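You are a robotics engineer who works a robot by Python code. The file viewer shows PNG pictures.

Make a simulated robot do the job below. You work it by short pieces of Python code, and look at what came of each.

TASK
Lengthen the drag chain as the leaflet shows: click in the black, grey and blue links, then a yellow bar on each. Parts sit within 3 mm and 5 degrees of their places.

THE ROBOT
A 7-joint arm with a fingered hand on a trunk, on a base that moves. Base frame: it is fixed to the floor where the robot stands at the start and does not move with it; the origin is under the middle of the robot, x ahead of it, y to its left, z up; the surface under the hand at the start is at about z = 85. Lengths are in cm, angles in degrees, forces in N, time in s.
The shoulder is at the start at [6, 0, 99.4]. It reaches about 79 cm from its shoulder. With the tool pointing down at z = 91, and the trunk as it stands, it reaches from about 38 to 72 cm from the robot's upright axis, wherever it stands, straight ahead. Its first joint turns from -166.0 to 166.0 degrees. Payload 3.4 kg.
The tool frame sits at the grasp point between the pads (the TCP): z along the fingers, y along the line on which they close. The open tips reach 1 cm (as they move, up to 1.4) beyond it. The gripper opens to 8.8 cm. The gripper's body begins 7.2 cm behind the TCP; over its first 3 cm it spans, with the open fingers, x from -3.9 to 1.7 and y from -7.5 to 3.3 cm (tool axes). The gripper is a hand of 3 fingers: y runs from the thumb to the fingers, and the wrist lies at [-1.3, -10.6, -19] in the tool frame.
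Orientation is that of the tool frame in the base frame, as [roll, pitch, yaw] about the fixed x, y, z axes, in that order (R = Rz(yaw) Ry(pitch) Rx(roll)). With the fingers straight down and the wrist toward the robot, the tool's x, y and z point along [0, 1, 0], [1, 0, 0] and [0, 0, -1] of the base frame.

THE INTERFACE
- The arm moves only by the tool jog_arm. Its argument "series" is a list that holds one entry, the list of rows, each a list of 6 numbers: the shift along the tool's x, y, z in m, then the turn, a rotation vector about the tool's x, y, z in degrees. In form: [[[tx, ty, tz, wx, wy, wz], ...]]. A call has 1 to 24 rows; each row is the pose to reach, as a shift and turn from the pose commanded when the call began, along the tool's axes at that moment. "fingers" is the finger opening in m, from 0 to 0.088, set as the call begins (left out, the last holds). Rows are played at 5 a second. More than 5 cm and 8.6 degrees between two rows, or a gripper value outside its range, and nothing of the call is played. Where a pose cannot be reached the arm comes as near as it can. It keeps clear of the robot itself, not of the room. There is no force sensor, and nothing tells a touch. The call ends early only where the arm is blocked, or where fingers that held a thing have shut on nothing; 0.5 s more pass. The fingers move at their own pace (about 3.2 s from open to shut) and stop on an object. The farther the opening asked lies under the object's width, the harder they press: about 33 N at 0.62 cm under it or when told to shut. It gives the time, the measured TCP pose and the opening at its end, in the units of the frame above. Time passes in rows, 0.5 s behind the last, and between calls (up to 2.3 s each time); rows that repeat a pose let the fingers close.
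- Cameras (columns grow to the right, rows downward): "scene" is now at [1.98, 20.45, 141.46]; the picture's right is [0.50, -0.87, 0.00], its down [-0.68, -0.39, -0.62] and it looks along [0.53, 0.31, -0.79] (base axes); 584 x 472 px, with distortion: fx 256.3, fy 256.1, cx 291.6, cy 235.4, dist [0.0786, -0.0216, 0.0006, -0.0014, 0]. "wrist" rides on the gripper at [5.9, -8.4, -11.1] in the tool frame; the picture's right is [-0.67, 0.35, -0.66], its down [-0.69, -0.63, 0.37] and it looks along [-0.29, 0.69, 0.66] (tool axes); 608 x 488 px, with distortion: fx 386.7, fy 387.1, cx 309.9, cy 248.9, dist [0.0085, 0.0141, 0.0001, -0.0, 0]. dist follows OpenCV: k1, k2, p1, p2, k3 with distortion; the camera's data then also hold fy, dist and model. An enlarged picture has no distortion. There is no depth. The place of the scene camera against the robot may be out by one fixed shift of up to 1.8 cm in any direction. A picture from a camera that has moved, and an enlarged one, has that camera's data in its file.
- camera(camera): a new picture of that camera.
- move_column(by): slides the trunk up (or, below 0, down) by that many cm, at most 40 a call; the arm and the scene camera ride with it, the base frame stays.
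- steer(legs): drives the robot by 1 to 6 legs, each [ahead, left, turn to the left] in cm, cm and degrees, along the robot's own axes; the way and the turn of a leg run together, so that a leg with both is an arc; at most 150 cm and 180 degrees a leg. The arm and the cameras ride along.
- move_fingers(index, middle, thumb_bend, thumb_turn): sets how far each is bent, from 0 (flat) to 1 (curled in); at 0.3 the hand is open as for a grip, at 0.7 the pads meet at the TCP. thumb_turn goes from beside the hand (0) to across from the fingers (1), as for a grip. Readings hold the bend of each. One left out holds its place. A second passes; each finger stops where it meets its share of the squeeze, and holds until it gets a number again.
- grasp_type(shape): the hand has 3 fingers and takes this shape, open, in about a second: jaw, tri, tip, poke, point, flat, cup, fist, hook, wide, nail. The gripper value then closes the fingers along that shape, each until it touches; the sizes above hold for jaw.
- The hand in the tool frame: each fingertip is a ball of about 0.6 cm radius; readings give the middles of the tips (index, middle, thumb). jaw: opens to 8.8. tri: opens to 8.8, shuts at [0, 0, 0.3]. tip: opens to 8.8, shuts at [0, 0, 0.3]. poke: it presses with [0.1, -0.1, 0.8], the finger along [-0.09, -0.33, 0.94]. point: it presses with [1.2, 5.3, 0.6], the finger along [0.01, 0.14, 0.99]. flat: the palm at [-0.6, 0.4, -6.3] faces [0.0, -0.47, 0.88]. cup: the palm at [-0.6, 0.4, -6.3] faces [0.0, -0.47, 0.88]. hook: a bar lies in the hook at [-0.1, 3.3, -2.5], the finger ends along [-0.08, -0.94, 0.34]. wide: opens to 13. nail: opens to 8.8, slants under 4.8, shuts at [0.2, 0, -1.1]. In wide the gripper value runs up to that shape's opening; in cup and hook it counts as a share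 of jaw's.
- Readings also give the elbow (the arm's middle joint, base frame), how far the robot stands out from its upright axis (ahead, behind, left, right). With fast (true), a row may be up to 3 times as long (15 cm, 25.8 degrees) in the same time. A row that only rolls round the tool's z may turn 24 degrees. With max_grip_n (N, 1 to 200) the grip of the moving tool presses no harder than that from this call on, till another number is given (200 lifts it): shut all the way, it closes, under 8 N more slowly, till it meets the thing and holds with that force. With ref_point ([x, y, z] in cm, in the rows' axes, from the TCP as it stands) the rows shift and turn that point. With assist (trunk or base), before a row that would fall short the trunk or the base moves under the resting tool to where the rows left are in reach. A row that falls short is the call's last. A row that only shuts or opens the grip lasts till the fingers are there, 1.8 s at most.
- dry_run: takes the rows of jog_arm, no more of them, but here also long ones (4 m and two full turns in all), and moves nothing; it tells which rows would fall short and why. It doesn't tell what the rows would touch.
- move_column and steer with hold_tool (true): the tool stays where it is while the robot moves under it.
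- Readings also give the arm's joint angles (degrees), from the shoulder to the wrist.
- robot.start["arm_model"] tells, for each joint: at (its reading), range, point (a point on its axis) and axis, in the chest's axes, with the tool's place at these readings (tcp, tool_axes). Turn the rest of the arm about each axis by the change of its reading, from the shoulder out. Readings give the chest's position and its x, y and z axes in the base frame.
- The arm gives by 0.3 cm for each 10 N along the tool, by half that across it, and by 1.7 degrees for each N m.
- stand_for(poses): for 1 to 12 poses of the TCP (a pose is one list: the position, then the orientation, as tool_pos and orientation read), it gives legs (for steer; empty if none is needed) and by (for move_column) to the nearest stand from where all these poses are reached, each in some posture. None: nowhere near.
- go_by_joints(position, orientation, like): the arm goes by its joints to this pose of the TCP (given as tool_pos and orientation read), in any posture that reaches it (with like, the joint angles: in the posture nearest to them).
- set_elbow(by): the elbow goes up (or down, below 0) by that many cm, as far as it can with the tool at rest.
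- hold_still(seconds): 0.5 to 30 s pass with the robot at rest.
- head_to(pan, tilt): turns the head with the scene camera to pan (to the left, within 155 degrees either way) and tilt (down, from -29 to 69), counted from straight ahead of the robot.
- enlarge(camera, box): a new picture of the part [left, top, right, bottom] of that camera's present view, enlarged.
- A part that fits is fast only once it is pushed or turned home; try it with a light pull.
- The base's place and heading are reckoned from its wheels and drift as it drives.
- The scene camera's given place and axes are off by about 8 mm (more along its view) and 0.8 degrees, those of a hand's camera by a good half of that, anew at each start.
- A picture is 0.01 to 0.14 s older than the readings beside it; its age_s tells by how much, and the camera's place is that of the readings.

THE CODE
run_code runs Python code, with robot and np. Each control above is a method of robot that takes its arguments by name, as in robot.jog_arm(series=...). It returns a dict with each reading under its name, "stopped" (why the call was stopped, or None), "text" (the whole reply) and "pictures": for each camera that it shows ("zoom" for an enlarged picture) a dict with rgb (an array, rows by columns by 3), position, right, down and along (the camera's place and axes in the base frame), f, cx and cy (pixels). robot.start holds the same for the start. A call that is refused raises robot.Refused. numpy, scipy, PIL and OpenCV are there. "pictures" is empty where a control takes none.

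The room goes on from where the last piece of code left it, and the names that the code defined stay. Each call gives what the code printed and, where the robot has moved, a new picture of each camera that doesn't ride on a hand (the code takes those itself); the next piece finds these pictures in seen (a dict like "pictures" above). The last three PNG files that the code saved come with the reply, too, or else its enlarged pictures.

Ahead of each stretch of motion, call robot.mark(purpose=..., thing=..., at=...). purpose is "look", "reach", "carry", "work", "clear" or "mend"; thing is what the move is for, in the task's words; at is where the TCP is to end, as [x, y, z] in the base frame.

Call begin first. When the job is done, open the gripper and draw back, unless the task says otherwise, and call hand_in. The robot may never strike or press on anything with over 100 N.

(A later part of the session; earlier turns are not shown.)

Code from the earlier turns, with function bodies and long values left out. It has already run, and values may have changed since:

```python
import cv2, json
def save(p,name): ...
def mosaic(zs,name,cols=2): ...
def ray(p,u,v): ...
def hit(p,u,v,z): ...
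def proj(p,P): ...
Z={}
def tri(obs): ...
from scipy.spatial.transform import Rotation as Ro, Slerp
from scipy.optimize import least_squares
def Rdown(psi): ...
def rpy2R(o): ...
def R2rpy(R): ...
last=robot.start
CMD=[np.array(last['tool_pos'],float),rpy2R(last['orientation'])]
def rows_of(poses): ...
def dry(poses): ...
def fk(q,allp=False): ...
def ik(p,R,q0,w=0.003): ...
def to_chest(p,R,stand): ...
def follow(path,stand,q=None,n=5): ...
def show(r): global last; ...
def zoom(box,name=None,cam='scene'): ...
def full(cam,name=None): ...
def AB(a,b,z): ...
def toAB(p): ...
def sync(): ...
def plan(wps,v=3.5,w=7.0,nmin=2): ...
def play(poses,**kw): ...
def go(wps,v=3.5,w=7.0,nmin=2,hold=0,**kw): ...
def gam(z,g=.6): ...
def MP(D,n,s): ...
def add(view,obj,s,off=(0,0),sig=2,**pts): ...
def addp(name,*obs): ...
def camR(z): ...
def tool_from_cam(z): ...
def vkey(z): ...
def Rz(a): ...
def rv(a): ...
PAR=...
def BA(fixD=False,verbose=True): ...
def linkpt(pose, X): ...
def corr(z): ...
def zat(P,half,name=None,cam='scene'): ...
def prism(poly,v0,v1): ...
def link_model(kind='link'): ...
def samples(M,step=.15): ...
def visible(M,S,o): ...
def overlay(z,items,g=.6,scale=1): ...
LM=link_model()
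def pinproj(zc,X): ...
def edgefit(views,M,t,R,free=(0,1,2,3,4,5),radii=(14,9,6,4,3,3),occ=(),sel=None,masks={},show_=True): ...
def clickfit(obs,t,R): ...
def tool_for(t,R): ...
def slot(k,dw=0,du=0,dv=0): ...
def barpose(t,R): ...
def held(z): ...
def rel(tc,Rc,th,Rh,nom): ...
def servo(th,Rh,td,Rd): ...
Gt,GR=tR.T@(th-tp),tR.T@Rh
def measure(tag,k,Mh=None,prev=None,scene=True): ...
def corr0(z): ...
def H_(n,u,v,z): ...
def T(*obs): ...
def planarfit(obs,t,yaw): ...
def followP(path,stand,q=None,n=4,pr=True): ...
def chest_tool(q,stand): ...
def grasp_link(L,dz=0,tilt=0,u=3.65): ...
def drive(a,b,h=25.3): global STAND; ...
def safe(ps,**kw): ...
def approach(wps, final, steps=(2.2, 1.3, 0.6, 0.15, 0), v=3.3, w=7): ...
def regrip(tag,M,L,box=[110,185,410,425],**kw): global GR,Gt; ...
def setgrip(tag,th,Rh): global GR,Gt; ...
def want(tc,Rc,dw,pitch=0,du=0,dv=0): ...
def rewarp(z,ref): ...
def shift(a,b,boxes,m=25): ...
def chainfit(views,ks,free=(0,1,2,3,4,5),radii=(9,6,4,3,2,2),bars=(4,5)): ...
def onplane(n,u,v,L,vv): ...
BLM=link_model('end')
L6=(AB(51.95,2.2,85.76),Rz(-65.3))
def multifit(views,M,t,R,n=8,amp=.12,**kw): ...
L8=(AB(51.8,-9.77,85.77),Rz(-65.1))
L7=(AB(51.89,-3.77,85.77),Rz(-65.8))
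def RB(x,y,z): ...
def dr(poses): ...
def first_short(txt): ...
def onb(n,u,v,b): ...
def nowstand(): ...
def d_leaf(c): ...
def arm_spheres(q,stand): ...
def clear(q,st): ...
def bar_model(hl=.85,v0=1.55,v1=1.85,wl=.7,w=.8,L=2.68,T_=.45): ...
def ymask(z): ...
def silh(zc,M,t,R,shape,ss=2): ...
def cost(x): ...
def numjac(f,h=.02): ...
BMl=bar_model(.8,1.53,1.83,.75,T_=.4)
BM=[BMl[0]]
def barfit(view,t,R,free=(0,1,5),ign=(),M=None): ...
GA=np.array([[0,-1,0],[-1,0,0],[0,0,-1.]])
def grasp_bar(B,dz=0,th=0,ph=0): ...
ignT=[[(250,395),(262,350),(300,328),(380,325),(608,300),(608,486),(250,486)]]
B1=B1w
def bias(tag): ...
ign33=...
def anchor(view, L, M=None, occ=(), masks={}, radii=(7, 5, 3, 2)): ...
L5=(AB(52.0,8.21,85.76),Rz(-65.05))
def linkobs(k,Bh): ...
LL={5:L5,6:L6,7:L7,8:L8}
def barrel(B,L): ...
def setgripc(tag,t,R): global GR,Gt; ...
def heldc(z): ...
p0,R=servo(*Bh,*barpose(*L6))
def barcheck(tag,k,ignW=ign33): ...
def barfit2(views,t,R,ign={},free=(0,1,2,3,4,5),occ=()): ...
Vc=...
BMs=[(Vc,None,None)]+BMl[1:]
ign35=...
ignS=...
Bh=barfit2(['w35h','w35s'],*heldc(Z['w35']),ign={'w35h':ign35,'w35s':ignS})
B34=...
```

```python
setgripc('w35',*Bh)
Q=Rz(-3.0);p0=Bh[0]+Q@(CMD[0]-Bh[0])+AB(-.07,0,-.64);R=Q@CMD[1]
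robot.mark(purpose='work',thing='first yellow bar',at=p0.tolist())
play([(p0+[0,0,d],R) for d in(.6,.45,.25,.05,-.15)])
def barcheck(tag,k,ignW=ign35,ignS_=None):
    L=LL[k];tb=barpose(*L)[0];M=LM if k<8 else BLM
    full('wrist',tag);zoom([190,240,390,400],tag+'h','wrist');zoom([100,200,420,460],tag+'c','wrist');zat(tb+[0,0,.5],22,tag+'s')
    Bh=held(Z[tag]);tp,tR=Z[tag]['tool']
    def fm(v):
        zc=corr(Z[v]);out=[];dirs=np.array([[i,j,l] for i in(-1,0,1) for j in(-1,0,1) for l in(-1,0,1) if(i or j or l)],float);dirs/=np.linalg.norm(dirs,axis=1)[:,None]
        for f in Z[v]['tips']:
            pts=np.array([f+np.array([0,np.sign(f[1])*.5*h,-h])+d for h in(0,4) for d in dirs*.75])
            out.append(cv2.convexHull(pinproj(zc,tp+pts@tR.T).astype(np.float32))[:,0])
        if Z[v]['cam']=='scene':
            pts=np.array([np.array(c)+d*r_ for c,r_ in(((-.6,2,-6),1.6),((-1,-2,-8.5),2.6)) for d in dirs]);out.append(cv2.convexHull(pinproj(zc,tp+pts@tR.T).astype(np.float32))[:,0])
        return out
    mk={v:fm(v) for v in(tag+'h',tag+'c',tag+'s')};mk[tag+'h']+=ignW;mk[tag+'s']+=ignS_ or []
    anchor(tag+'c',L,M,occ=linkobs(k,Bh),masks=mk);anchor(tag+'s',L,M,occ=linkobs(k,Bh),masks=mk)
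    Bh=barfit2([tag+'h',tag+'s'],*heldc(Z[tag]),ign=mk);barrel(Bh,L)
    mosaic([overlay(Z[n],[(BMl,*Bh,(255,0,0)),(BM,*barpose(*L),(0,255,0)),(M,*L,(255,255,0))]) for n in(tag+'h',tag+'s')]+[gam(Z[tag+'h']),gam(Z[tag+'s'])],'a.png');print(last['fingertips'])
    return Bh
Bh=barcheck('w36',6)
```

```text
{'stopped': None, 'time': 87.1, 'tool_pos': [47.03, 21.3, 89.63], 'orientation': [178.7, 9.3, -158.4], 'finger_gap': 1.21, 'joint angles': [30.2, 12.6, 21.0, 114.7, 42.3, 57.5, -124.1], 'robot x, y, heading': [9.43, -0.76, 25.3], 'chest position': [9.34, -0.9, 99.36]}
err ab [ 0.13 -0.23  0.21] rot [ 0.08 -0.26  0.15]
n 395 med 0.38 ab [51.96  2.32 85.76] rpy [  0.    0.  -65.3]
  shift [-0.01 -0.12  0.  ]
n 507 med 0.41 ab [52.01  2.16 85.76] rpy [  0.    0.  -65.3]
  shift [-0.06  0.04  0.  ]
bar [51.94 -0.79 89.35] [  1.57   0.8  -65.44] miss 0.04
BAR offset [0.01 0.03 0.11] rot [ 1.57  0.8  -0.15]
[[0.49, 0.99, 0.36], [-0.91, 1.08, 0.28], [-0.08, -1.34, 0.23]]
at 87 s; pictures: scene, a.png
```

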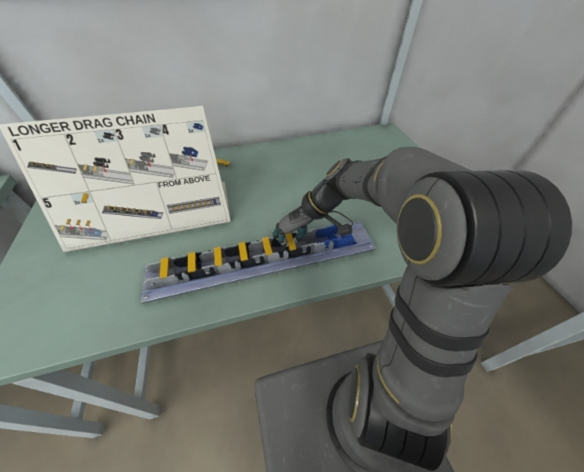

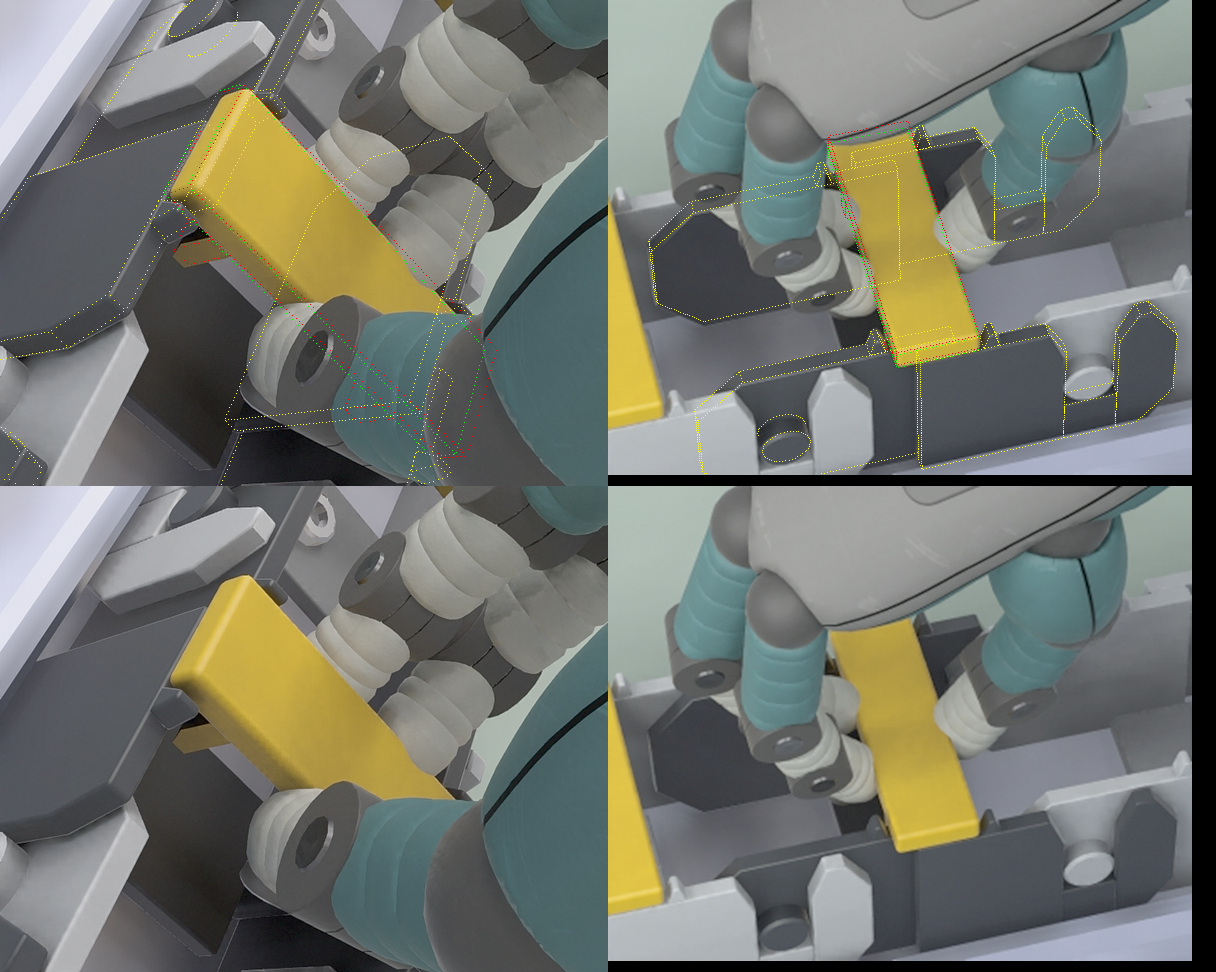

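```python
setgripc('w36',*Bh)
play([(p0+[0,0,d],R) for d in(-.3,-.42)])
Bh=barcheck('w37',6);setgripc('w37',*Bh)
play([(p0+[0,0,d],R) for d in(-.1,.15,.33)])
Bh=barcheck('w38',6)
for a_,b_ in(('w36s','w37s'),('w37s','w38s')):
    shift(a_,b_,dict(L5=(195,365,270,460),black=(315,345,450,440),barend=(285,315,375,368)),m=12);print()
```

```text
{'stopped': None, 'time': 88.1, 'tool_pos': [47.11, 21.32, 88.94], 'orientation': [178.7, 9.2, -158.3], 'finger_gap': 1.07, 'joint angles': [30.3, 13.5, 20.9, 115.1, 42.4, 56.7, -125.0], 'robot x, y, heading': [9.43, -0.77, 25.3], 'chest position': [9.4, -0.88, 99.32]}
err ab [ 0.21 -0.25 -0.21] rot [ 0.06 -0.16  0.05]
n 352 med 0.58 ab [51.91  2.22 85.76] rpy [  0.    0.  -65.3]
  shift [ 0.04 -0.02  0.  ]
n 536 med 0.34 ab [52.02  2.17 85.76] rpy [  0.    0.  -65.3]
  shift [-0.07  0.03  0.  ]
bar [51.82 -0.79 89.4 ] [ -0.52  -0.83 -66.01] miss 0.067
BAR offset [ 0.01 -0.1   0.17] rot [-0.52 -0.83 -0.72]
[[0.51, 0.74, 0.12], [-0.83, 0.84, 0.25], [0.02, -0.89, 0.08]]
{'stopped': None, 'time': 89.1, 'tool_pos': [47.08, 21.39, 89.96], 'orientation': [178.7, 9.2, -158.3], 'finger_gap': 0.92, 'joint angles': [30.2, 12.5, 20.9, 114.5, 42.1, 57.9, -123.8], 'robot x, y, heading': [9.43, -0.76, 25.3], 'chest position': [9.36, -0.88, 99.35]}
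err ab [ 0.22 -0.17  0.06] rot [ 0.06 -0.16  0.05]
n 286 med 0.3 ab [51.93  2.27 85.76] rpy [  0.    0.  -65.3]
  shift [ 0.02 -0.07  0.  ]
n 564 med 0.43 ab [52.01  2.17 85.76] rpy [  0.    0.  -65.3]
  shift [-0.06  0.03  0.  ]
bar [51.82 -0.51 90.19] [-11.67  18.05 -77.5 ] miss 0.043
BAR offset [-0.27 -0.1   0.96] rot [ -9.6   19.15 -10.22]
[[0.47, 1.0, 0.25], [-0.86, 1.02, 0.21], [-0.01, -1.01, 0.19]]
L5 -0.75 0.25 1.0
black -0.5 0.0 1.0
barend -0.75 0.0 1.0

L5 1.0 -0.25 1.0
black -4.25 2.5 0.3
barend 6.5 -12.0 0.25
at 89 s; pictures: scene, a.png
```

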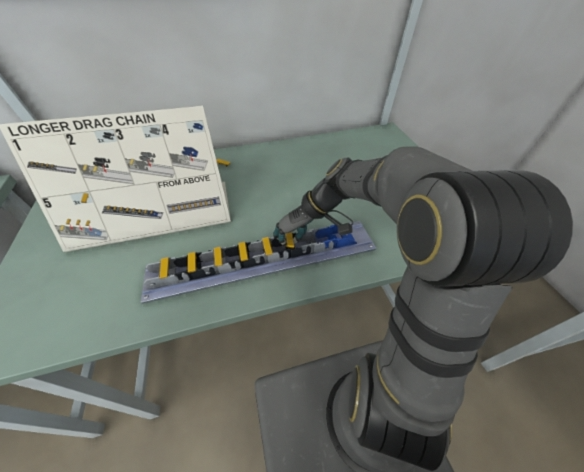

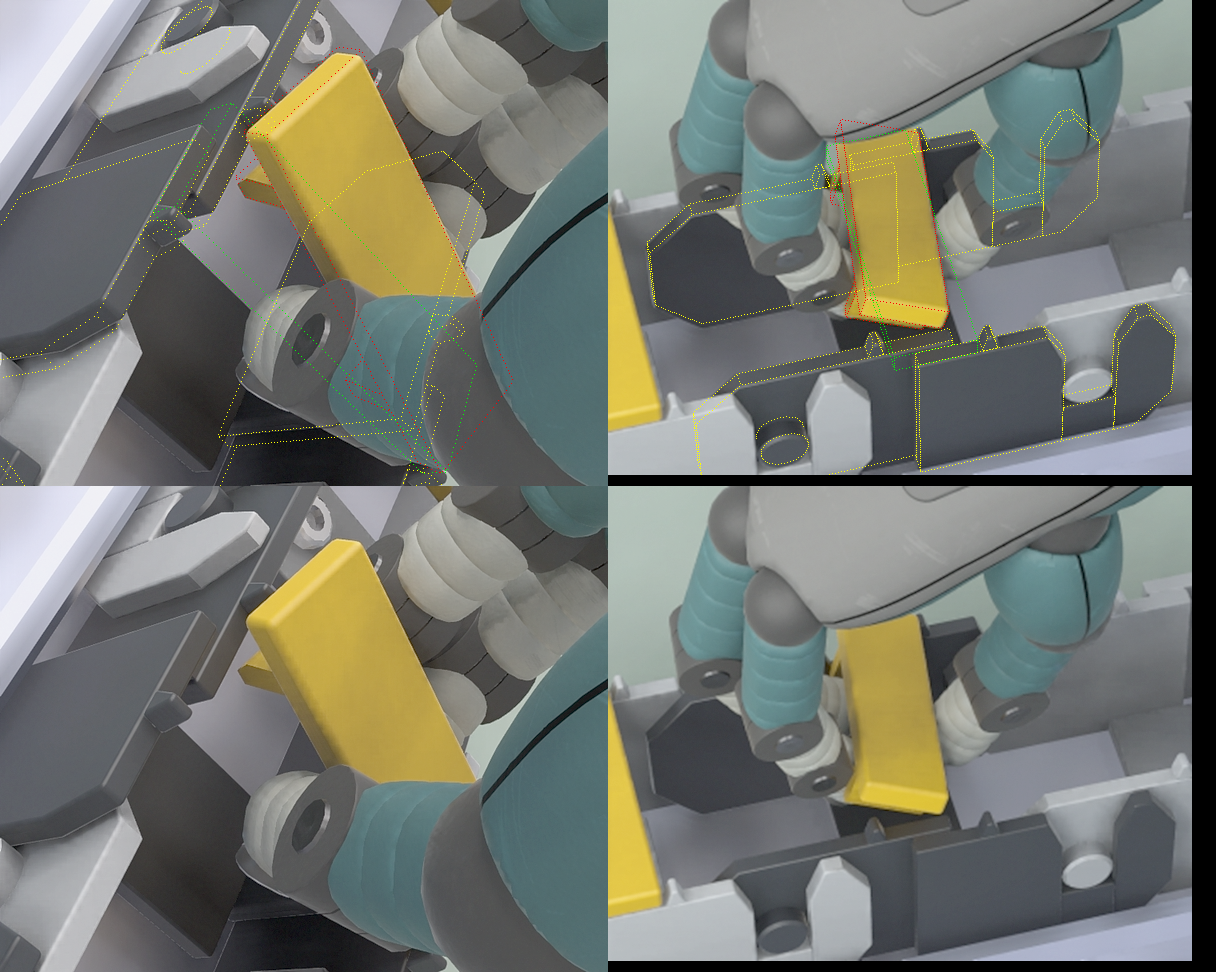

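```python
robot.mark(purpose='mend',thing='first yellow bar',at=(CMD[0]+AB(0,-.3,-.8)).tolist())
c0,R0=CMD[0].copy(),CMD[1].copy();ps=[]
for f,dz in ((.3,0),(.65,-.05),(1,-.15),(1,-.35),(1,-.55)):
    Q=Rz(8*f);ps.append((c0+AB(.05*f,-.3*f,dz),Q@R0))
play(ps)
Gt,GR=R0.T@(Bh[0]-c0),R0.T@Bh[1]
Bh=barcheck('w39',6)
```

```text
{'stopped': None, 'time': 90.5, 'tool_pos': [47.11, 21.19, 89.36], 'orientation': [178.7, 9.0, -150.4], 'finger_gap': 0.95, 'joint angles': [30.1, 16.3, 21.0, 110.7, 38.4, 62.4, -128.1], 'robot x, y, heading': [9.43, -0.77, 25.3], 'chest position': [9.37, -0.88, 99.34]}
err ab [ 0.11 -0.07  0.01] rot [0.08 0.04 0.16]
n 337 med 0.32 ab [51.82  2.15 85.76] rpy [  0.    0.  -65.3]
  shift [0.13 0.05 0.  ]
n 517 med 0.4 ab [52.01  2.16 85.76] rpy [  0.    0.  -65.3]
  shift [-0.06  0.04  0.  ]
bar [51.79 -0.76 89.89] [ -0.58  38.19 -65.87] miss 0.091
BAR offset [-0.02 -0.13  0.65] rot [-0.37 38.19 -0.35]
[[0.47, 1.0, 0.25], [-0.86, 1.02, 0.21], [-0.01, -1.01, 0.19]]
at 90 s; pictures: scene, a.png
```

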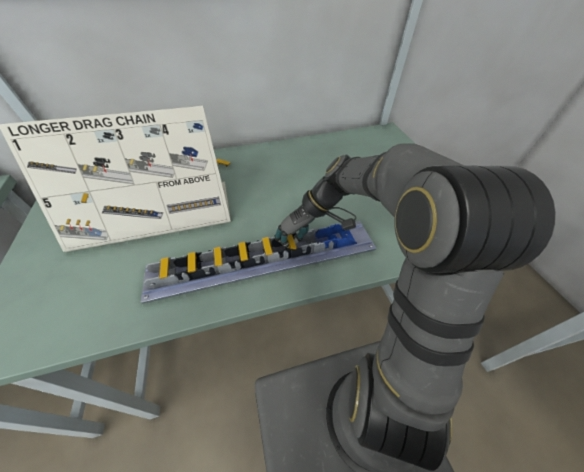

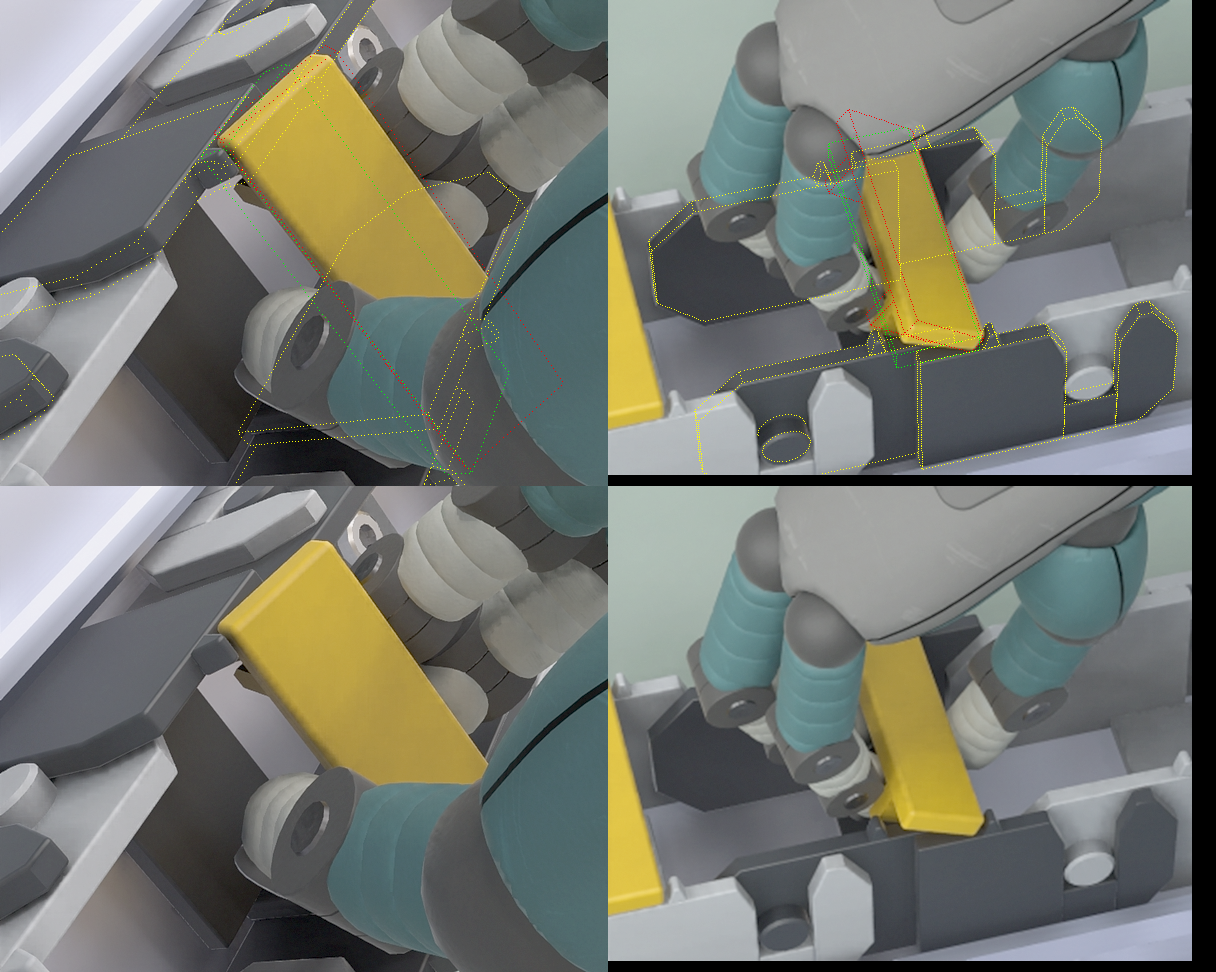

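```python
c0,R1=CMD[0].copy(),CMD[1].copy()
robot.mark(purpose='mend',thing='first yellow bar',at=(c0+AB(0,0,-.7)).tolist())
play([(c0+AB(.05*f,0,-.7*f),Rz(-6*f)@R1) for f in(.25,.5,.75,1)])
play([tuple(CMD)]*2,fingers=0.027)
def held_at(B):
    global Gt,GR
    Gt,GR=CMD[1].T@(B[0]-np.array(last['tool_pos'])),CMD[1].T@B[1]
held_at((barpose(*L6)[0]+[0,0,.15],L6[1]))
Bh=barcheck('w40',6)
```

```text
{'stopped': None, 'time': 91.7, 'tool_pos': [47.28, 21.32, 88.66], 'orientation': [178.6, 9.0, -156.2], 'finger_gap': 0.95, 'joint angles': [30.3, 15.0, 20.8, 113.9, 41.4, 57.8, -126.4], 'robot x, y, heading': [9.43, -0.77, 25.3], 'chest position': [9.37, -0.88, 99.34]}
err ab [ 0.27 -0.02  0.01] rot [-0.05  0.05 -0.04]
{'stopped': None, 'time': 92.7, 'tool_pos': [47.26, 21.32, 88.66], 'orientation': [178.7, 9.0, -156.2], 'finger_gap': 2.67, 'joint angles': [30.2, 14.9, 20.8, 113.9, 41.3, 57.7, -126.3], 'robot x, y, heading': [9.43, -0.77, 25.3], 'chest position': [9.37, -0.88, 99.34]}
err ab [ 0.25 -0.01  0.01] rot [ 0.05  0.05 -0.04]
n 368 med 0.53 ab [52.03  2.36 85.76] rpy [  0.    0.  -65.3]
  shift [-0.08 -0.16  0.  ]
n 460 med 0.4 ab [52.01  2.18 85.76] rpy [  0.    0.  -65.3]
  shift [-0.06  0.02  0.  ]
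bar [51.94 -0.82 89.42] [  0.18  -0.26 -64.4 ] miss 0.09
BAR offset [0.04 0.02 0.18] rot [ 0.18 -0.26  0.9 ]
[[0.52, 1.88, 0.35], [-0.97, 1.94, 0.32], [0.0, -1.97, 0.24]]
at 93 s; pictures: scene, a.png
```

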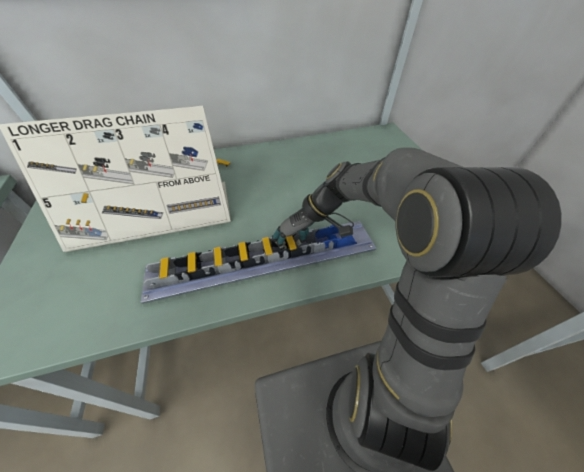

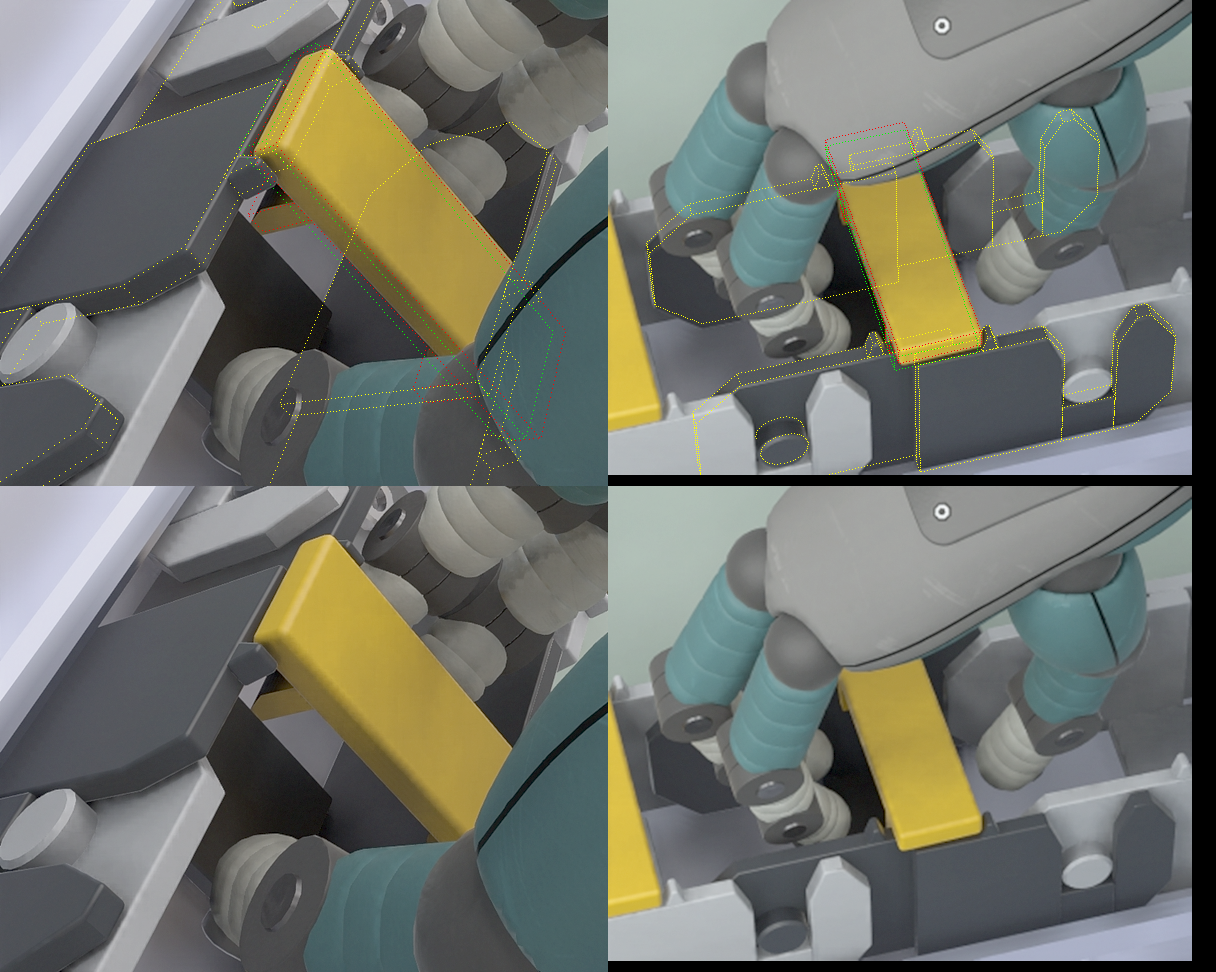

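```python
e=bias('w40')+PAR[vkey(Z['w40'])][:3]*.5;print(toAB(e))
tb,Rb_=barpose(*L6);Rp=Rb_@GA@rv([0,-2,0])
pc=tb+[0,0,.5+.9]-Rp@[-.12,0,0]-e   # TCP where the tips touch a seated bar
robot.mark(purpose='work',thing='first yellow bar',at=pc.tolist())
play(plan([(CMD[0]+[0,0,1.2],CMD[1]@rv([0,2,0])),(pc+[0,0,.55],Rp)],v=.9,w=3))
play([tuple(CMD)]*2,fingers=0.0,max_grip_n=25);print(last['fingertips'])
zat(tb+[0,0,.5],22,'s41');zoom([190,240,390,400],'w41h','wrist')
play([(pc+[0,0,d],Rp) for d in(.25,0,-.2,-.4,-.55)]);print(last['fingertips'])
zat(tb+[0,0,.5],22,'s42');zoom([190,240,390,400],'w42h','wrist')
for a_,b_ in(('w36s','w40s'),('w36s','s41'),('w36s','s42')):
    shift(a_,b_,dict(L5=(195,365,270,460),black=(330,365,450,440),barend=(285,325,375,368)),m=12);print()
mosaic([gam(Z[n]) for n in('w41h','s41','w42h','s42')],'a.png')
```

```text
[ 0.18 -0.12  0.03]
{'stopped': None, 'time': 94.4, 'tool_pos': [47.08, 21.37, 91.2], 'orientation': [179.7, 2.0, -155.4], 'finger_gap': 2.67, 'joint angles': [27.6, 16.5, 20.1, 105.9, 34.9, 66.4, -114.5], 'robot x, y, heading': [9.43, -0.77, 25.3], 'chest position': [9.37, -0.88, 99.34]}
err ab [ 0.08 -0.14  0.05] rot [-0.3 -0.   0.1]
{'stopped': None, 'time': 96.4, 'tool_pos': [47.07, 21.37, 91.2], 'orientation': [179.7, 2.0, -155.4], 'finger_gap': 0.0, 'joint angles': [27.6, 16.5, 20.1, 105.9, 34.9, 66.4, -114.6], 'robot x, y, heading': [9.43, -0.77, 25.3], 'chest position': [9.37, -0.88, 99.34]}
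err ab [ 0.07 -0.13  0.05] rot [-0.3 -0.   0.1]
[[0.84, 0.0, 0.31], [-0.8, 0.11, 0.23], [0.06, -0.26, 0.07]]
{'stopped': None, 'time': 98.0, 'tool_pos': [46.91, 21.61, 90.76], 'orientation': [179.5, 2.1, -155.4], 'finger_gap': 0.0, 'joint angles': [27.4, 17.2, 20.2, 106.2, 35.1, 65.5, -115.0], 'robot x, y, heading': [9.43, -0.76, 25.3], 'chest position': [9.37, -0.85, 99.16]}
err ab [0.02 0.15 0.71] rot [-0.5 -0.1  0.1]
[[0.62, -0.21, 0.2], [-0.88, 0.04, 0.22], [-0.13, 0.09, 0.01]]
L5 0.25 0.25 1.0
black -2.75 0.75 0.96
barend 4.25 -5.25 0.97

L5 0.25 0.25 1.0
black 1.0 0.0 0.96
barend 4.25 -5.25 0.97

L5 0.5 -3.0 1.0
black -6.0 -1.5 0.96
barend 2.0 -3.25 0.99
at 98 s; pictures: scene, a.png
```

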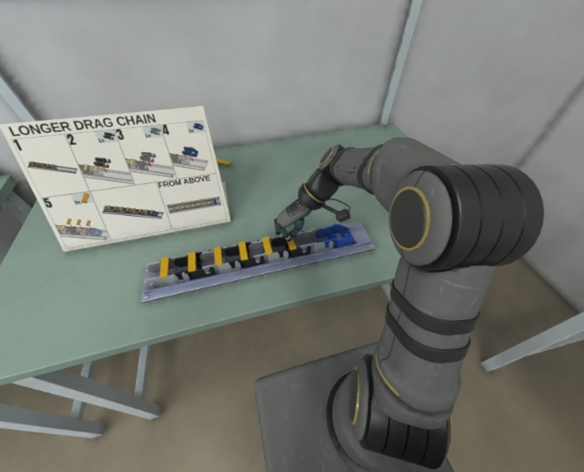

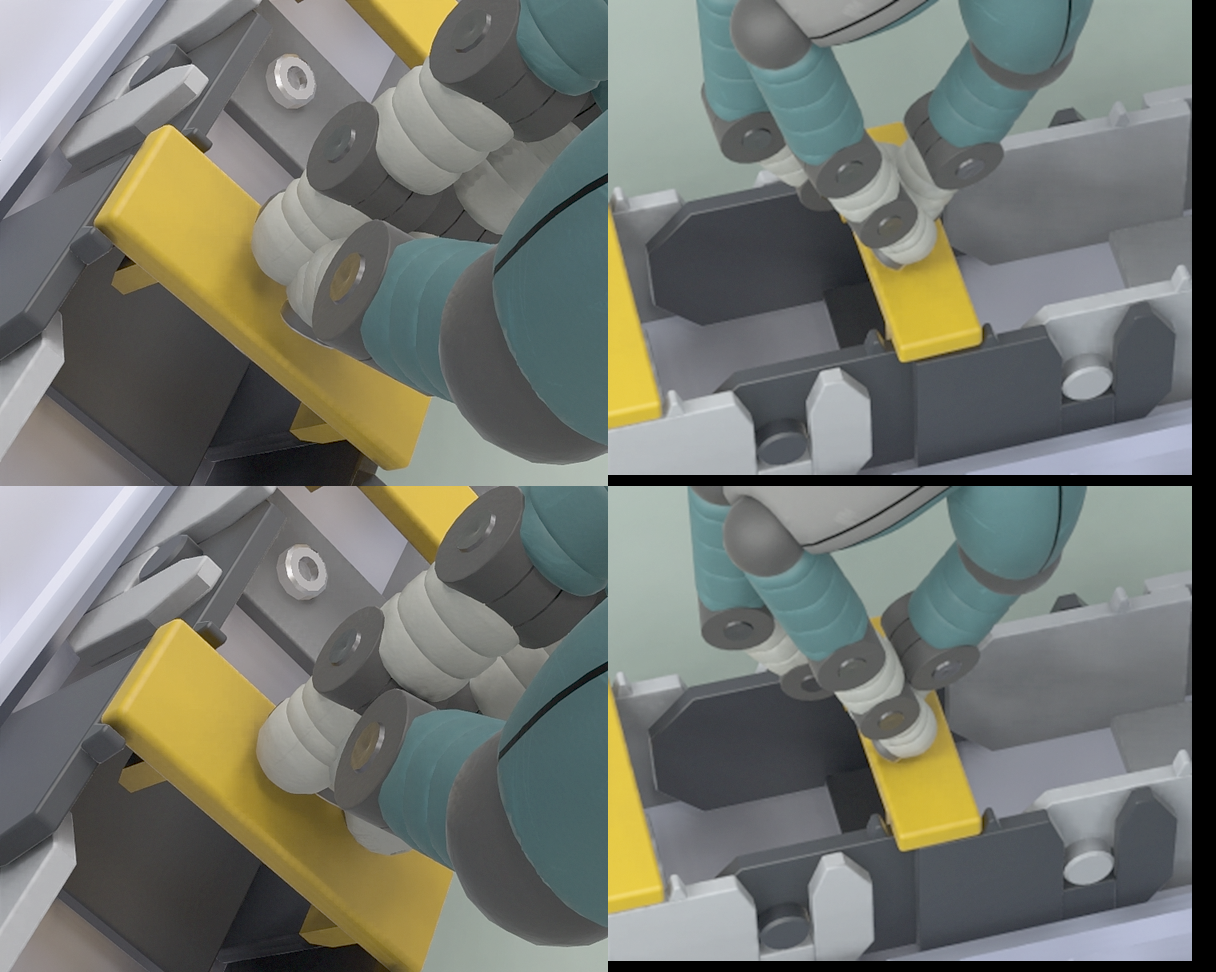

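```python
p=AB(54,-3,96)
robot.mark(purpose='clear',thing='first yellow bar',at=p.tolist())
play(plan([(CMD[0]+[0,0,1.8],CMD[1])],v=1.0))
go([(p,Rdown(25.3+48))],fingers=0.066)
zat(tb+[0,0,.5],22,'s43');zat(slot(7,1.7,3,0)[0],52,'s43b')
shift('w36s','s43',dict(L5=(195,365,270,460),greypin=(450,330,560,420),barend=(285,325,375,368)),m=12)
mosaic([gam(Z['s43']),gam(Z['s43b'])],'a.png');print(last['trunk travel left (down, up)'],last['fingertips'])
```

```text
{'stopped': None, 'time': 99.2, 'tool_pos': [46.93, 21.4, 91.83], 'orientation': [179.7, 1.9, -155.4], 'finger_gap': 0.0, 'joint angles': [27.6, 15.9, 20.1, 105.4, 34.8, 67.4, -114.0], 'robot x, y, heading': [9.43, -0.77, 25.3], 'chest position': [9.44, -0.9, 99.25]}
err ab [-0.05 -0.05 -0.02] rot [-0.3  0.1  0.1]
{'stopped': None, 'time': 101.2, 'tool_pos': [50.12, 20.35, 96.05], 'orientation': [-179.9, 0.0, 163.2], 'finger_gap': 6.69, 'joint angles': [27.3, 3.3, 16.3, 112.1, 40.1, 51.3, -81.2], 'robot x, y, heading': [9.43, -0.77, 25.3], 'chest position': [9.42, -0.9, 99.25]}
err ab [ 0.01 -0.02  0.05] rot [0.1 0.  0.1]
L5 0.25 -0.25 1.0
greypin 0.5 -0.25 1.0
barend 2.0 -1.0 0.98
[-46.7, 12.3] [[0.54, 3.91, 0.39], [-0.86, 3.95, 0.45], [-0.05, -3.86, 0.25]]
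at 101 s; pictures: scene, a.png
```

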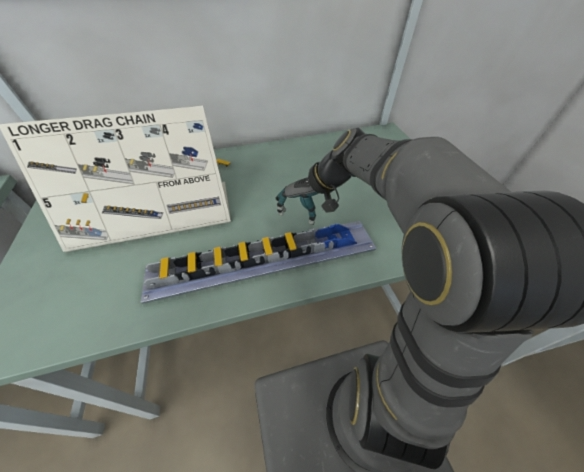

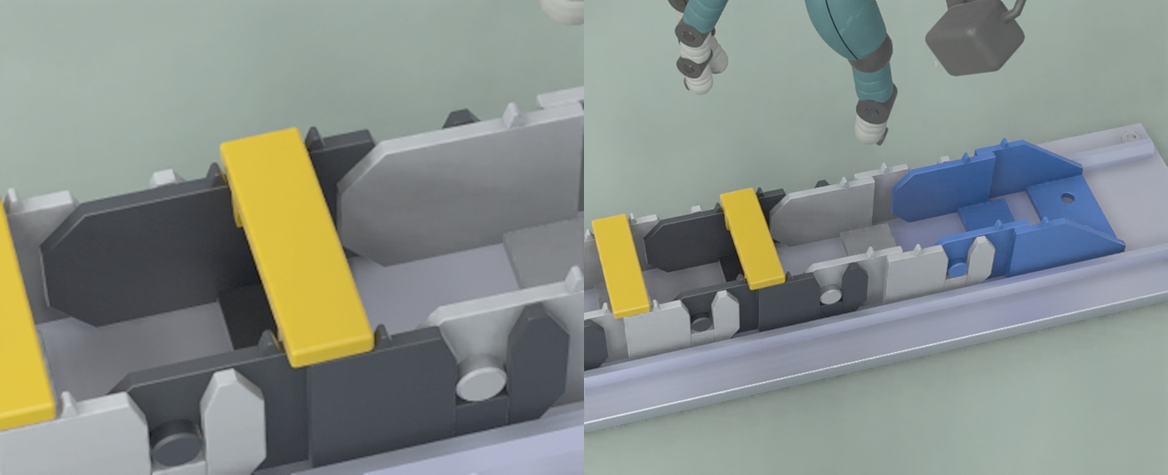

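```python
robot.mark(purpose='reach',thing='second yellow bar',at=AB(75.4,-1.2,108.2).tolist())
r=robot.move_column(by=12.2);show(r);sync()
if last['chest position'][2]>111:
    drive(29.5,-3)
    save(full('wrist','w44'),'w.png');full('scene','s44');print(toAB(CMD[0]))
```

```text
{'stopped': None, 'time': 103.2, 'tool_pos': [50.2, 20.42, 108.0], 'orientation': [-179.9, 0.0, 163.3], 'finger_gap': 6.69, 'joint angles': [30.0, 3.6, 19.1, 112.1, 39.9, 51.1, -81.1], 'robot x, y, heading': [9.43, -0.77, 25.3], 'chest position': [9.5, -0.91, 111.48]}
{'stopped': None, 'time': 104.7, 'tool_pos': [69.22, 31.18, 108.07], 'orientation': [-179.9, -0.1, 163.1], 'finger_gap': 6.69, 'joint angles': [30.0, 3.5, 19.1, 112.0, 39.9, 51.2, -81.1], 'robot x, y, heading': [28.03, 9.57, 25.0], 'chest position': [28.35, 10.11, 111.49]}
chest ab [ 29.95  -2.98 111.49] [51.5, 26.6, 27.8, 28.0]
[ 75.91  -1.39 108.07]
at 105 s; pictures: scene, w.png
```

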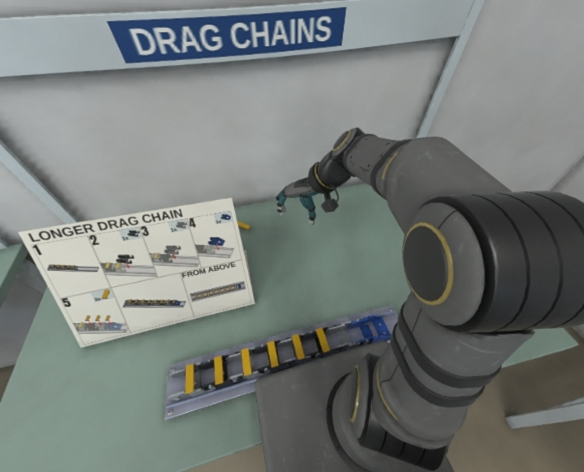

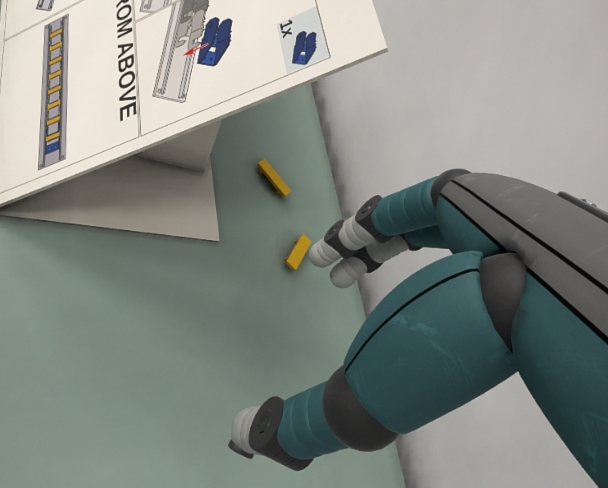

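```python
zoom([255,215,345,287],'w44b2','wrist');zoom([230,142,320,214],'w44b3','wrist');zoom([120,90,280,250],'w44br','wrist')
B2=barfit('w44b2',AB(96.7,12.4,85.8),Rz(-16.3));B3=barfit('w44b3',AB(95.1,22.3,85.8),Rz(-117.3))
T(('w44',388,49),('s44',232,198));print(H_('w44',219,240,85.3),H_('w44',205,172,85.3),H_('w44',135,155,85.3))
zat(slot(6,1.7,3,0)[0],60,'s44c');edgefit(['s44c'],LM,*L7,free=(0,1,5),occ=[(LM,*L6),(BLM,*L8)]);print(toAB(L7[0]))
GB=np.diag([-1.,1,-1])
def grasp_barB(B,dz=0,th=0):
    R=B[1]@GB@rv([0,th,0]);return B[0]+[0,0,.22+dz]-R@[-.19,0,.3],R
def d_leaf(c):
    c=toAB(c);x=np.array([c[0],c[2]])
    def seg(A,B): A=np.array(A);B=np.array(B);t=np.clip((x-A)@(B-A)/((B-A)@(B-A)),0,1);return np.linalg.norm(x-A-t*(B-A))
    d1=np.hypot(seg([67.2,85.3],[83.0,111.3]),max(0,12.8-c[1]))-.3
    dd=max(0,-cv2.pointPolygonTest(np.array([[67,85],[86.2,85],[79.5,106]],np.float32),(float(x[0]),float(x[1])),True))
    return min(d1,np.hypot(dd,max(0,21-c[1])))
def checkpath(ps):
    q=np.array(last['joint angles']);st=nowstand()
    for p,R in ps:
        q,e=ik(*to_chest(p,R,st),q);print(toAB(p),q.round(0),round(e,1),clear(q,st))
g=grasp_barB(B2,2.6,-3)
ps=plan([(AB(88,5,98),g[1]),(g[0]+AB(-1.5,-1,2.5),g[1]),g],v=3.2);checkpath(ps);print(dr(ps))
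mosaic([overlay(Z['w44b2'],[(BMl,*B2,(255,0,0))]),overlay(Z['w44b3'],[(BMl,*B3,(255,0,0))]),gam(Z['w44br']),Z['s44c']],'a.png')
```

```text
bar [97.44 12.17 85.8 ] [  0.    0.  -16.6] miss 0.036
bar [95.74 22.22 85.8 ] [   0.      0.   -114.11] miss 0.029
[ 82.52  12.68 111.52] [0.11, 0.11]
[86.92 12.93 85.3 ] [86.28 21.2  85.3 ] [78.72 21.28 85.3 ]
n 1113 med 0.51 ab [52.09 -4.02 85.77] rpy [  0.     0.   -65.99]
[51.89 -3.77 85.77]
[ 76.59  -1.12 107.51] [ 29.   5.  19. 111.  39.  50. -81.] 0.0 (np.float64(11.1), 'tips')
[ 78.23  -0.43 106.15] [ 28.   9.  20. 109.  38.  47. -80.] 0.0 (np.float64(10.0), 'tips')
[ 80.31   0.55 104.42] [ 25.  15.  20. 106.  36.  43. -79.] 0.0 (np.float64(9.0), 'tips')
[ 82.37   1.62 102.71] [ 22.  20.  20. 102.  35.  39. -77.] 0.0 (np.float64(8.2), 'palm2')
[ 84.38   2.76 101.03] [ 19.  25.  20.  98.  33.  36. -75.] 0.0 (np.float64(7.7), 'palm2')
[86.37  3.96 99.37] [ 16.  31.  19.  94.  31.  34. -73.] 0.0 (np.float64(7.8), 'palm2')
[88.32  5.22 97.73] [ 13.  36.  17.  89.  29.  33. -72.] 0.0 (np.float64(7.9), 'cam')
[90.29  6.71 96.22] [  9.  41.  16.  82.  28.  33. -69.] 0.0 (np.float64(5.8), 'cam')
[92.24  8.37 94.76] [  5.  47.  14.  75.  26.  33. -66.] 0.0 (np.float64(4.2), 'cam')
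[94.09  9.97 93.22] [  2.  53.  12.  67.  25.  34. -64.] 0.0 (np.float64(3.7), 'cam')
[95.76 11.29 91.44] [ -1.  60.  11.  58.  24.  35. -61.] 0.0 (np.float64(4.6), 'cam')
[96.87 12.04 89.7 ] [ -3.  66.  10.  51.  23.  36. -60.] 0.0 (np.float64(5.9), 'cam')
[97.28 12.3  88.91] [ -4.  68.   9.  48.  23.  37. -60.] 0.0 (np.float64(5.8), 'forearm')
every row is in reach
fingertips at the last pose, as now bent (base frame): [[83.2, 56.5, 88.5], [84.5, 56.1, 88.6], [81.4, 48.9, 88.8]]
at 105 s; pictures: scene, a.png
```

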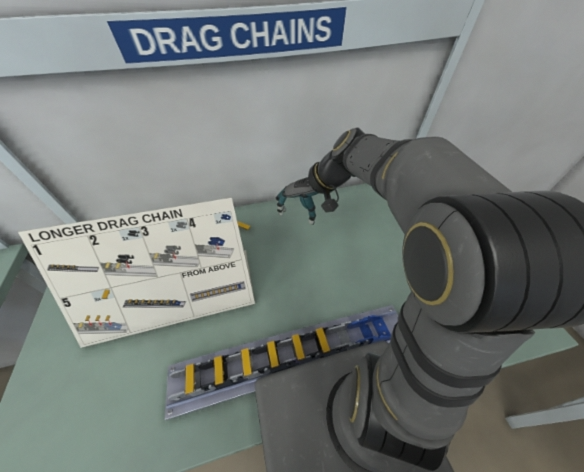

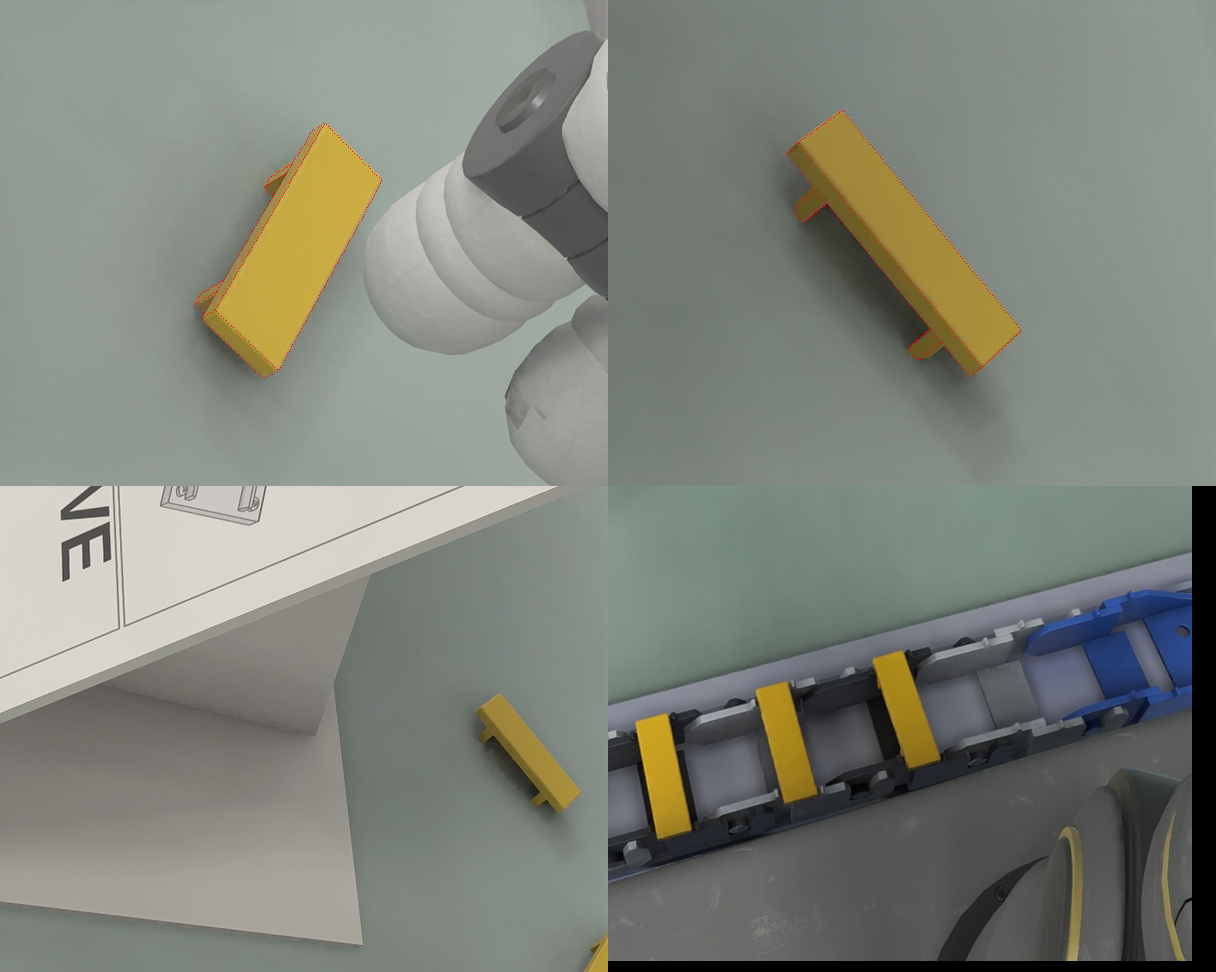

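```python
g=grasp_barB((B2[0]+AB(-.3,0,0),B2[1]),2.4,0)
ps=plan([(AB(88,4.5,96),g[1]),(g[0]+AB(-1.8,-1.6,2),g[1]),g],v=3.2)
q=np.array(last['joint angles']);cl=[]
for p,R in ps: q,e=ik(*to_chest(p,R,nowstand()),q);cl.append(clear(q,nowstand())[0])
print(min(cl))
robot.mark(purpose='reach',thing='second yellow bar',at=g[0].tolist())
if min(cl)>3.5 and safe(ps):
    save(full('wrist','w45'),'w.png');zoom([150,240,400,440],'w45h','wrist');print(last['fingertips'],clear(np.array(last['joint angles']),nowstand()))
    B2=barfit2(['w45h'],*B2,free=(0,1,5));barfit2(['w45h'],*B2,free=(0,1,2,5))
    zat(B3[0],80,'w45b3','wrist');B3=barfit2(['w45b3'],*B3,free=(0,1,5))
    mosaic([overlay(Z['w45h'],[(BMl,*B2,(255,0,0))]),overlay(Z['w45b3'],[(BMl,*B3,(255,0,0))])],'a.png');print(toAB(bias('w45')))
```

```text
4.9
{'stopped': None, 'time': 107.7, 'tool_pos': [82.35, 52.49, 88.77], 'orientation': [-179.8, 0.0, 163.1], 'finger_gap': 6.69, 'joint angles': [-3.0, 69.9, 10.2, 44.5, 23.5, 40.6, -58.3], 'robot x, y, heading': [28.0, 9.56, 25.0], 'chest position': [28.18, 9.83, 111.46]}
err ab [-0.11 -0.03  0.05] rot [0.2 0.  0.3]
[[0.54, 3.91, 0.39], [-0.86, 3.95, 0.45], [-0.05, -3.86, 0.25]] (np.float64(6.5), 'cam')
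bar [96.8  12.03 85.8 ] [  0.     0.   -16.94] miss 0.098
bar [97.06 12.07 85.41] [  0.     0.   -16.81] miss 0.066
bar [95.11 21.79 85.8 ] [   0.      0.   -114.17] miss 0.043
[-0.19  0.01  0.01]
at 108 s; pictures: scene, w.png, a.png
```

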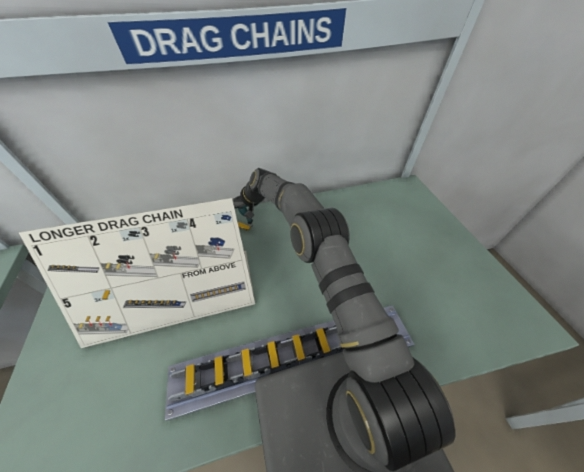

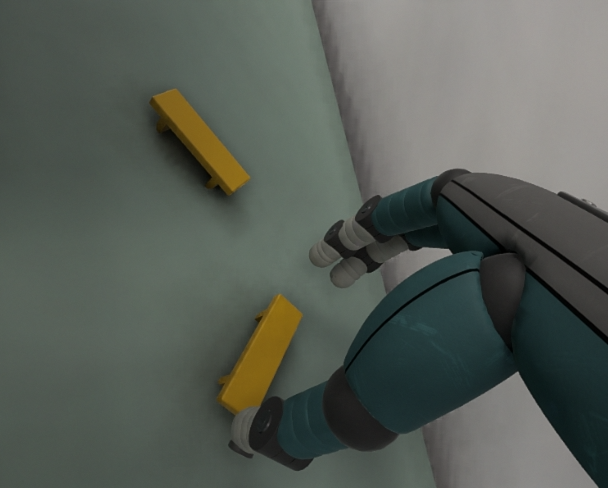

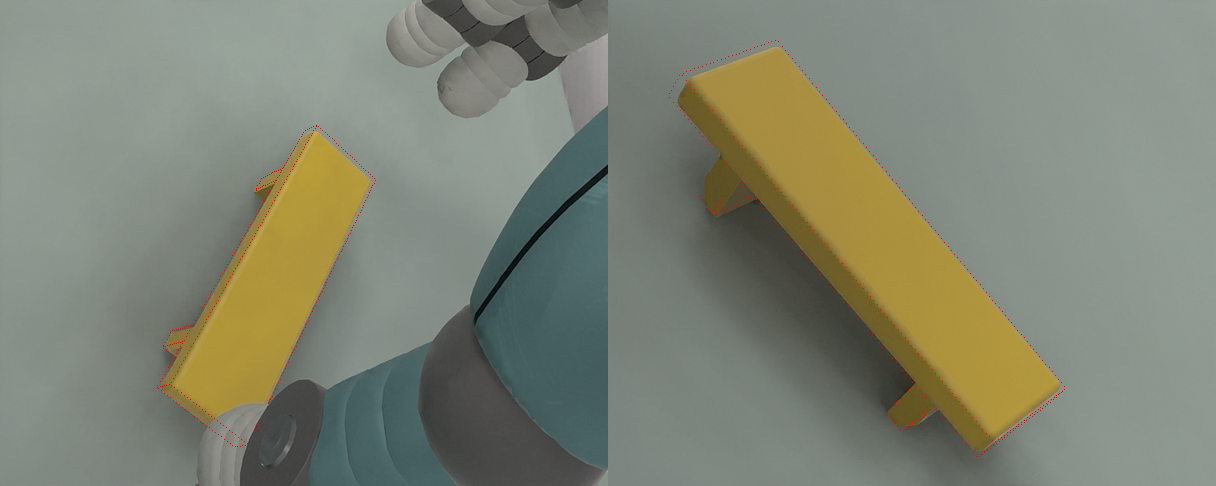

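```python
ign45={'w45h':[[(190,486),(195,425),(225,395),(270,385),(330,370),(608,300),(608,486)]]}
barfit2(['w32h'],*B1,free=(0,1,2,5),ign={'w32h':ignT})
B2=barfit2(['w45h'],*B2,free=(0,1,5),ign=ign45);B2f=barfit2(['w45h'],*B2,free=(0,1,2,5),ign=ign45);barfit2(['w45b3'],*B3,free=(0,1,2,5))
barfit2(['w11_bar1'],*B1,free=(0,1,2,5));print(last['chest axes'])
```

```text
bar [ 68.92 -12.63  85.85] [  0.     0.   -76.06] miss 0.012
bar [96.78 12.01 85.8 ] [  0.     0.   -16.44] miss 0.039
bar [96.97 12.03 85.53] [  0.     0.   -16.52] miss 0.013
bar [95.22 21.94 85.62] [   0.      0.   -114.12] miss 0.042
bar [ 68.92 -12.72  85.73] [  0.     0.   -76.02] miss 0.011
[[0.9054, 0.4245, -0.0003], [-0.4245, 0.9054, -0.0007], [0.0, 0.0008, 1.0]]
at 108 s; pictures: none, as the robot has not moved
```

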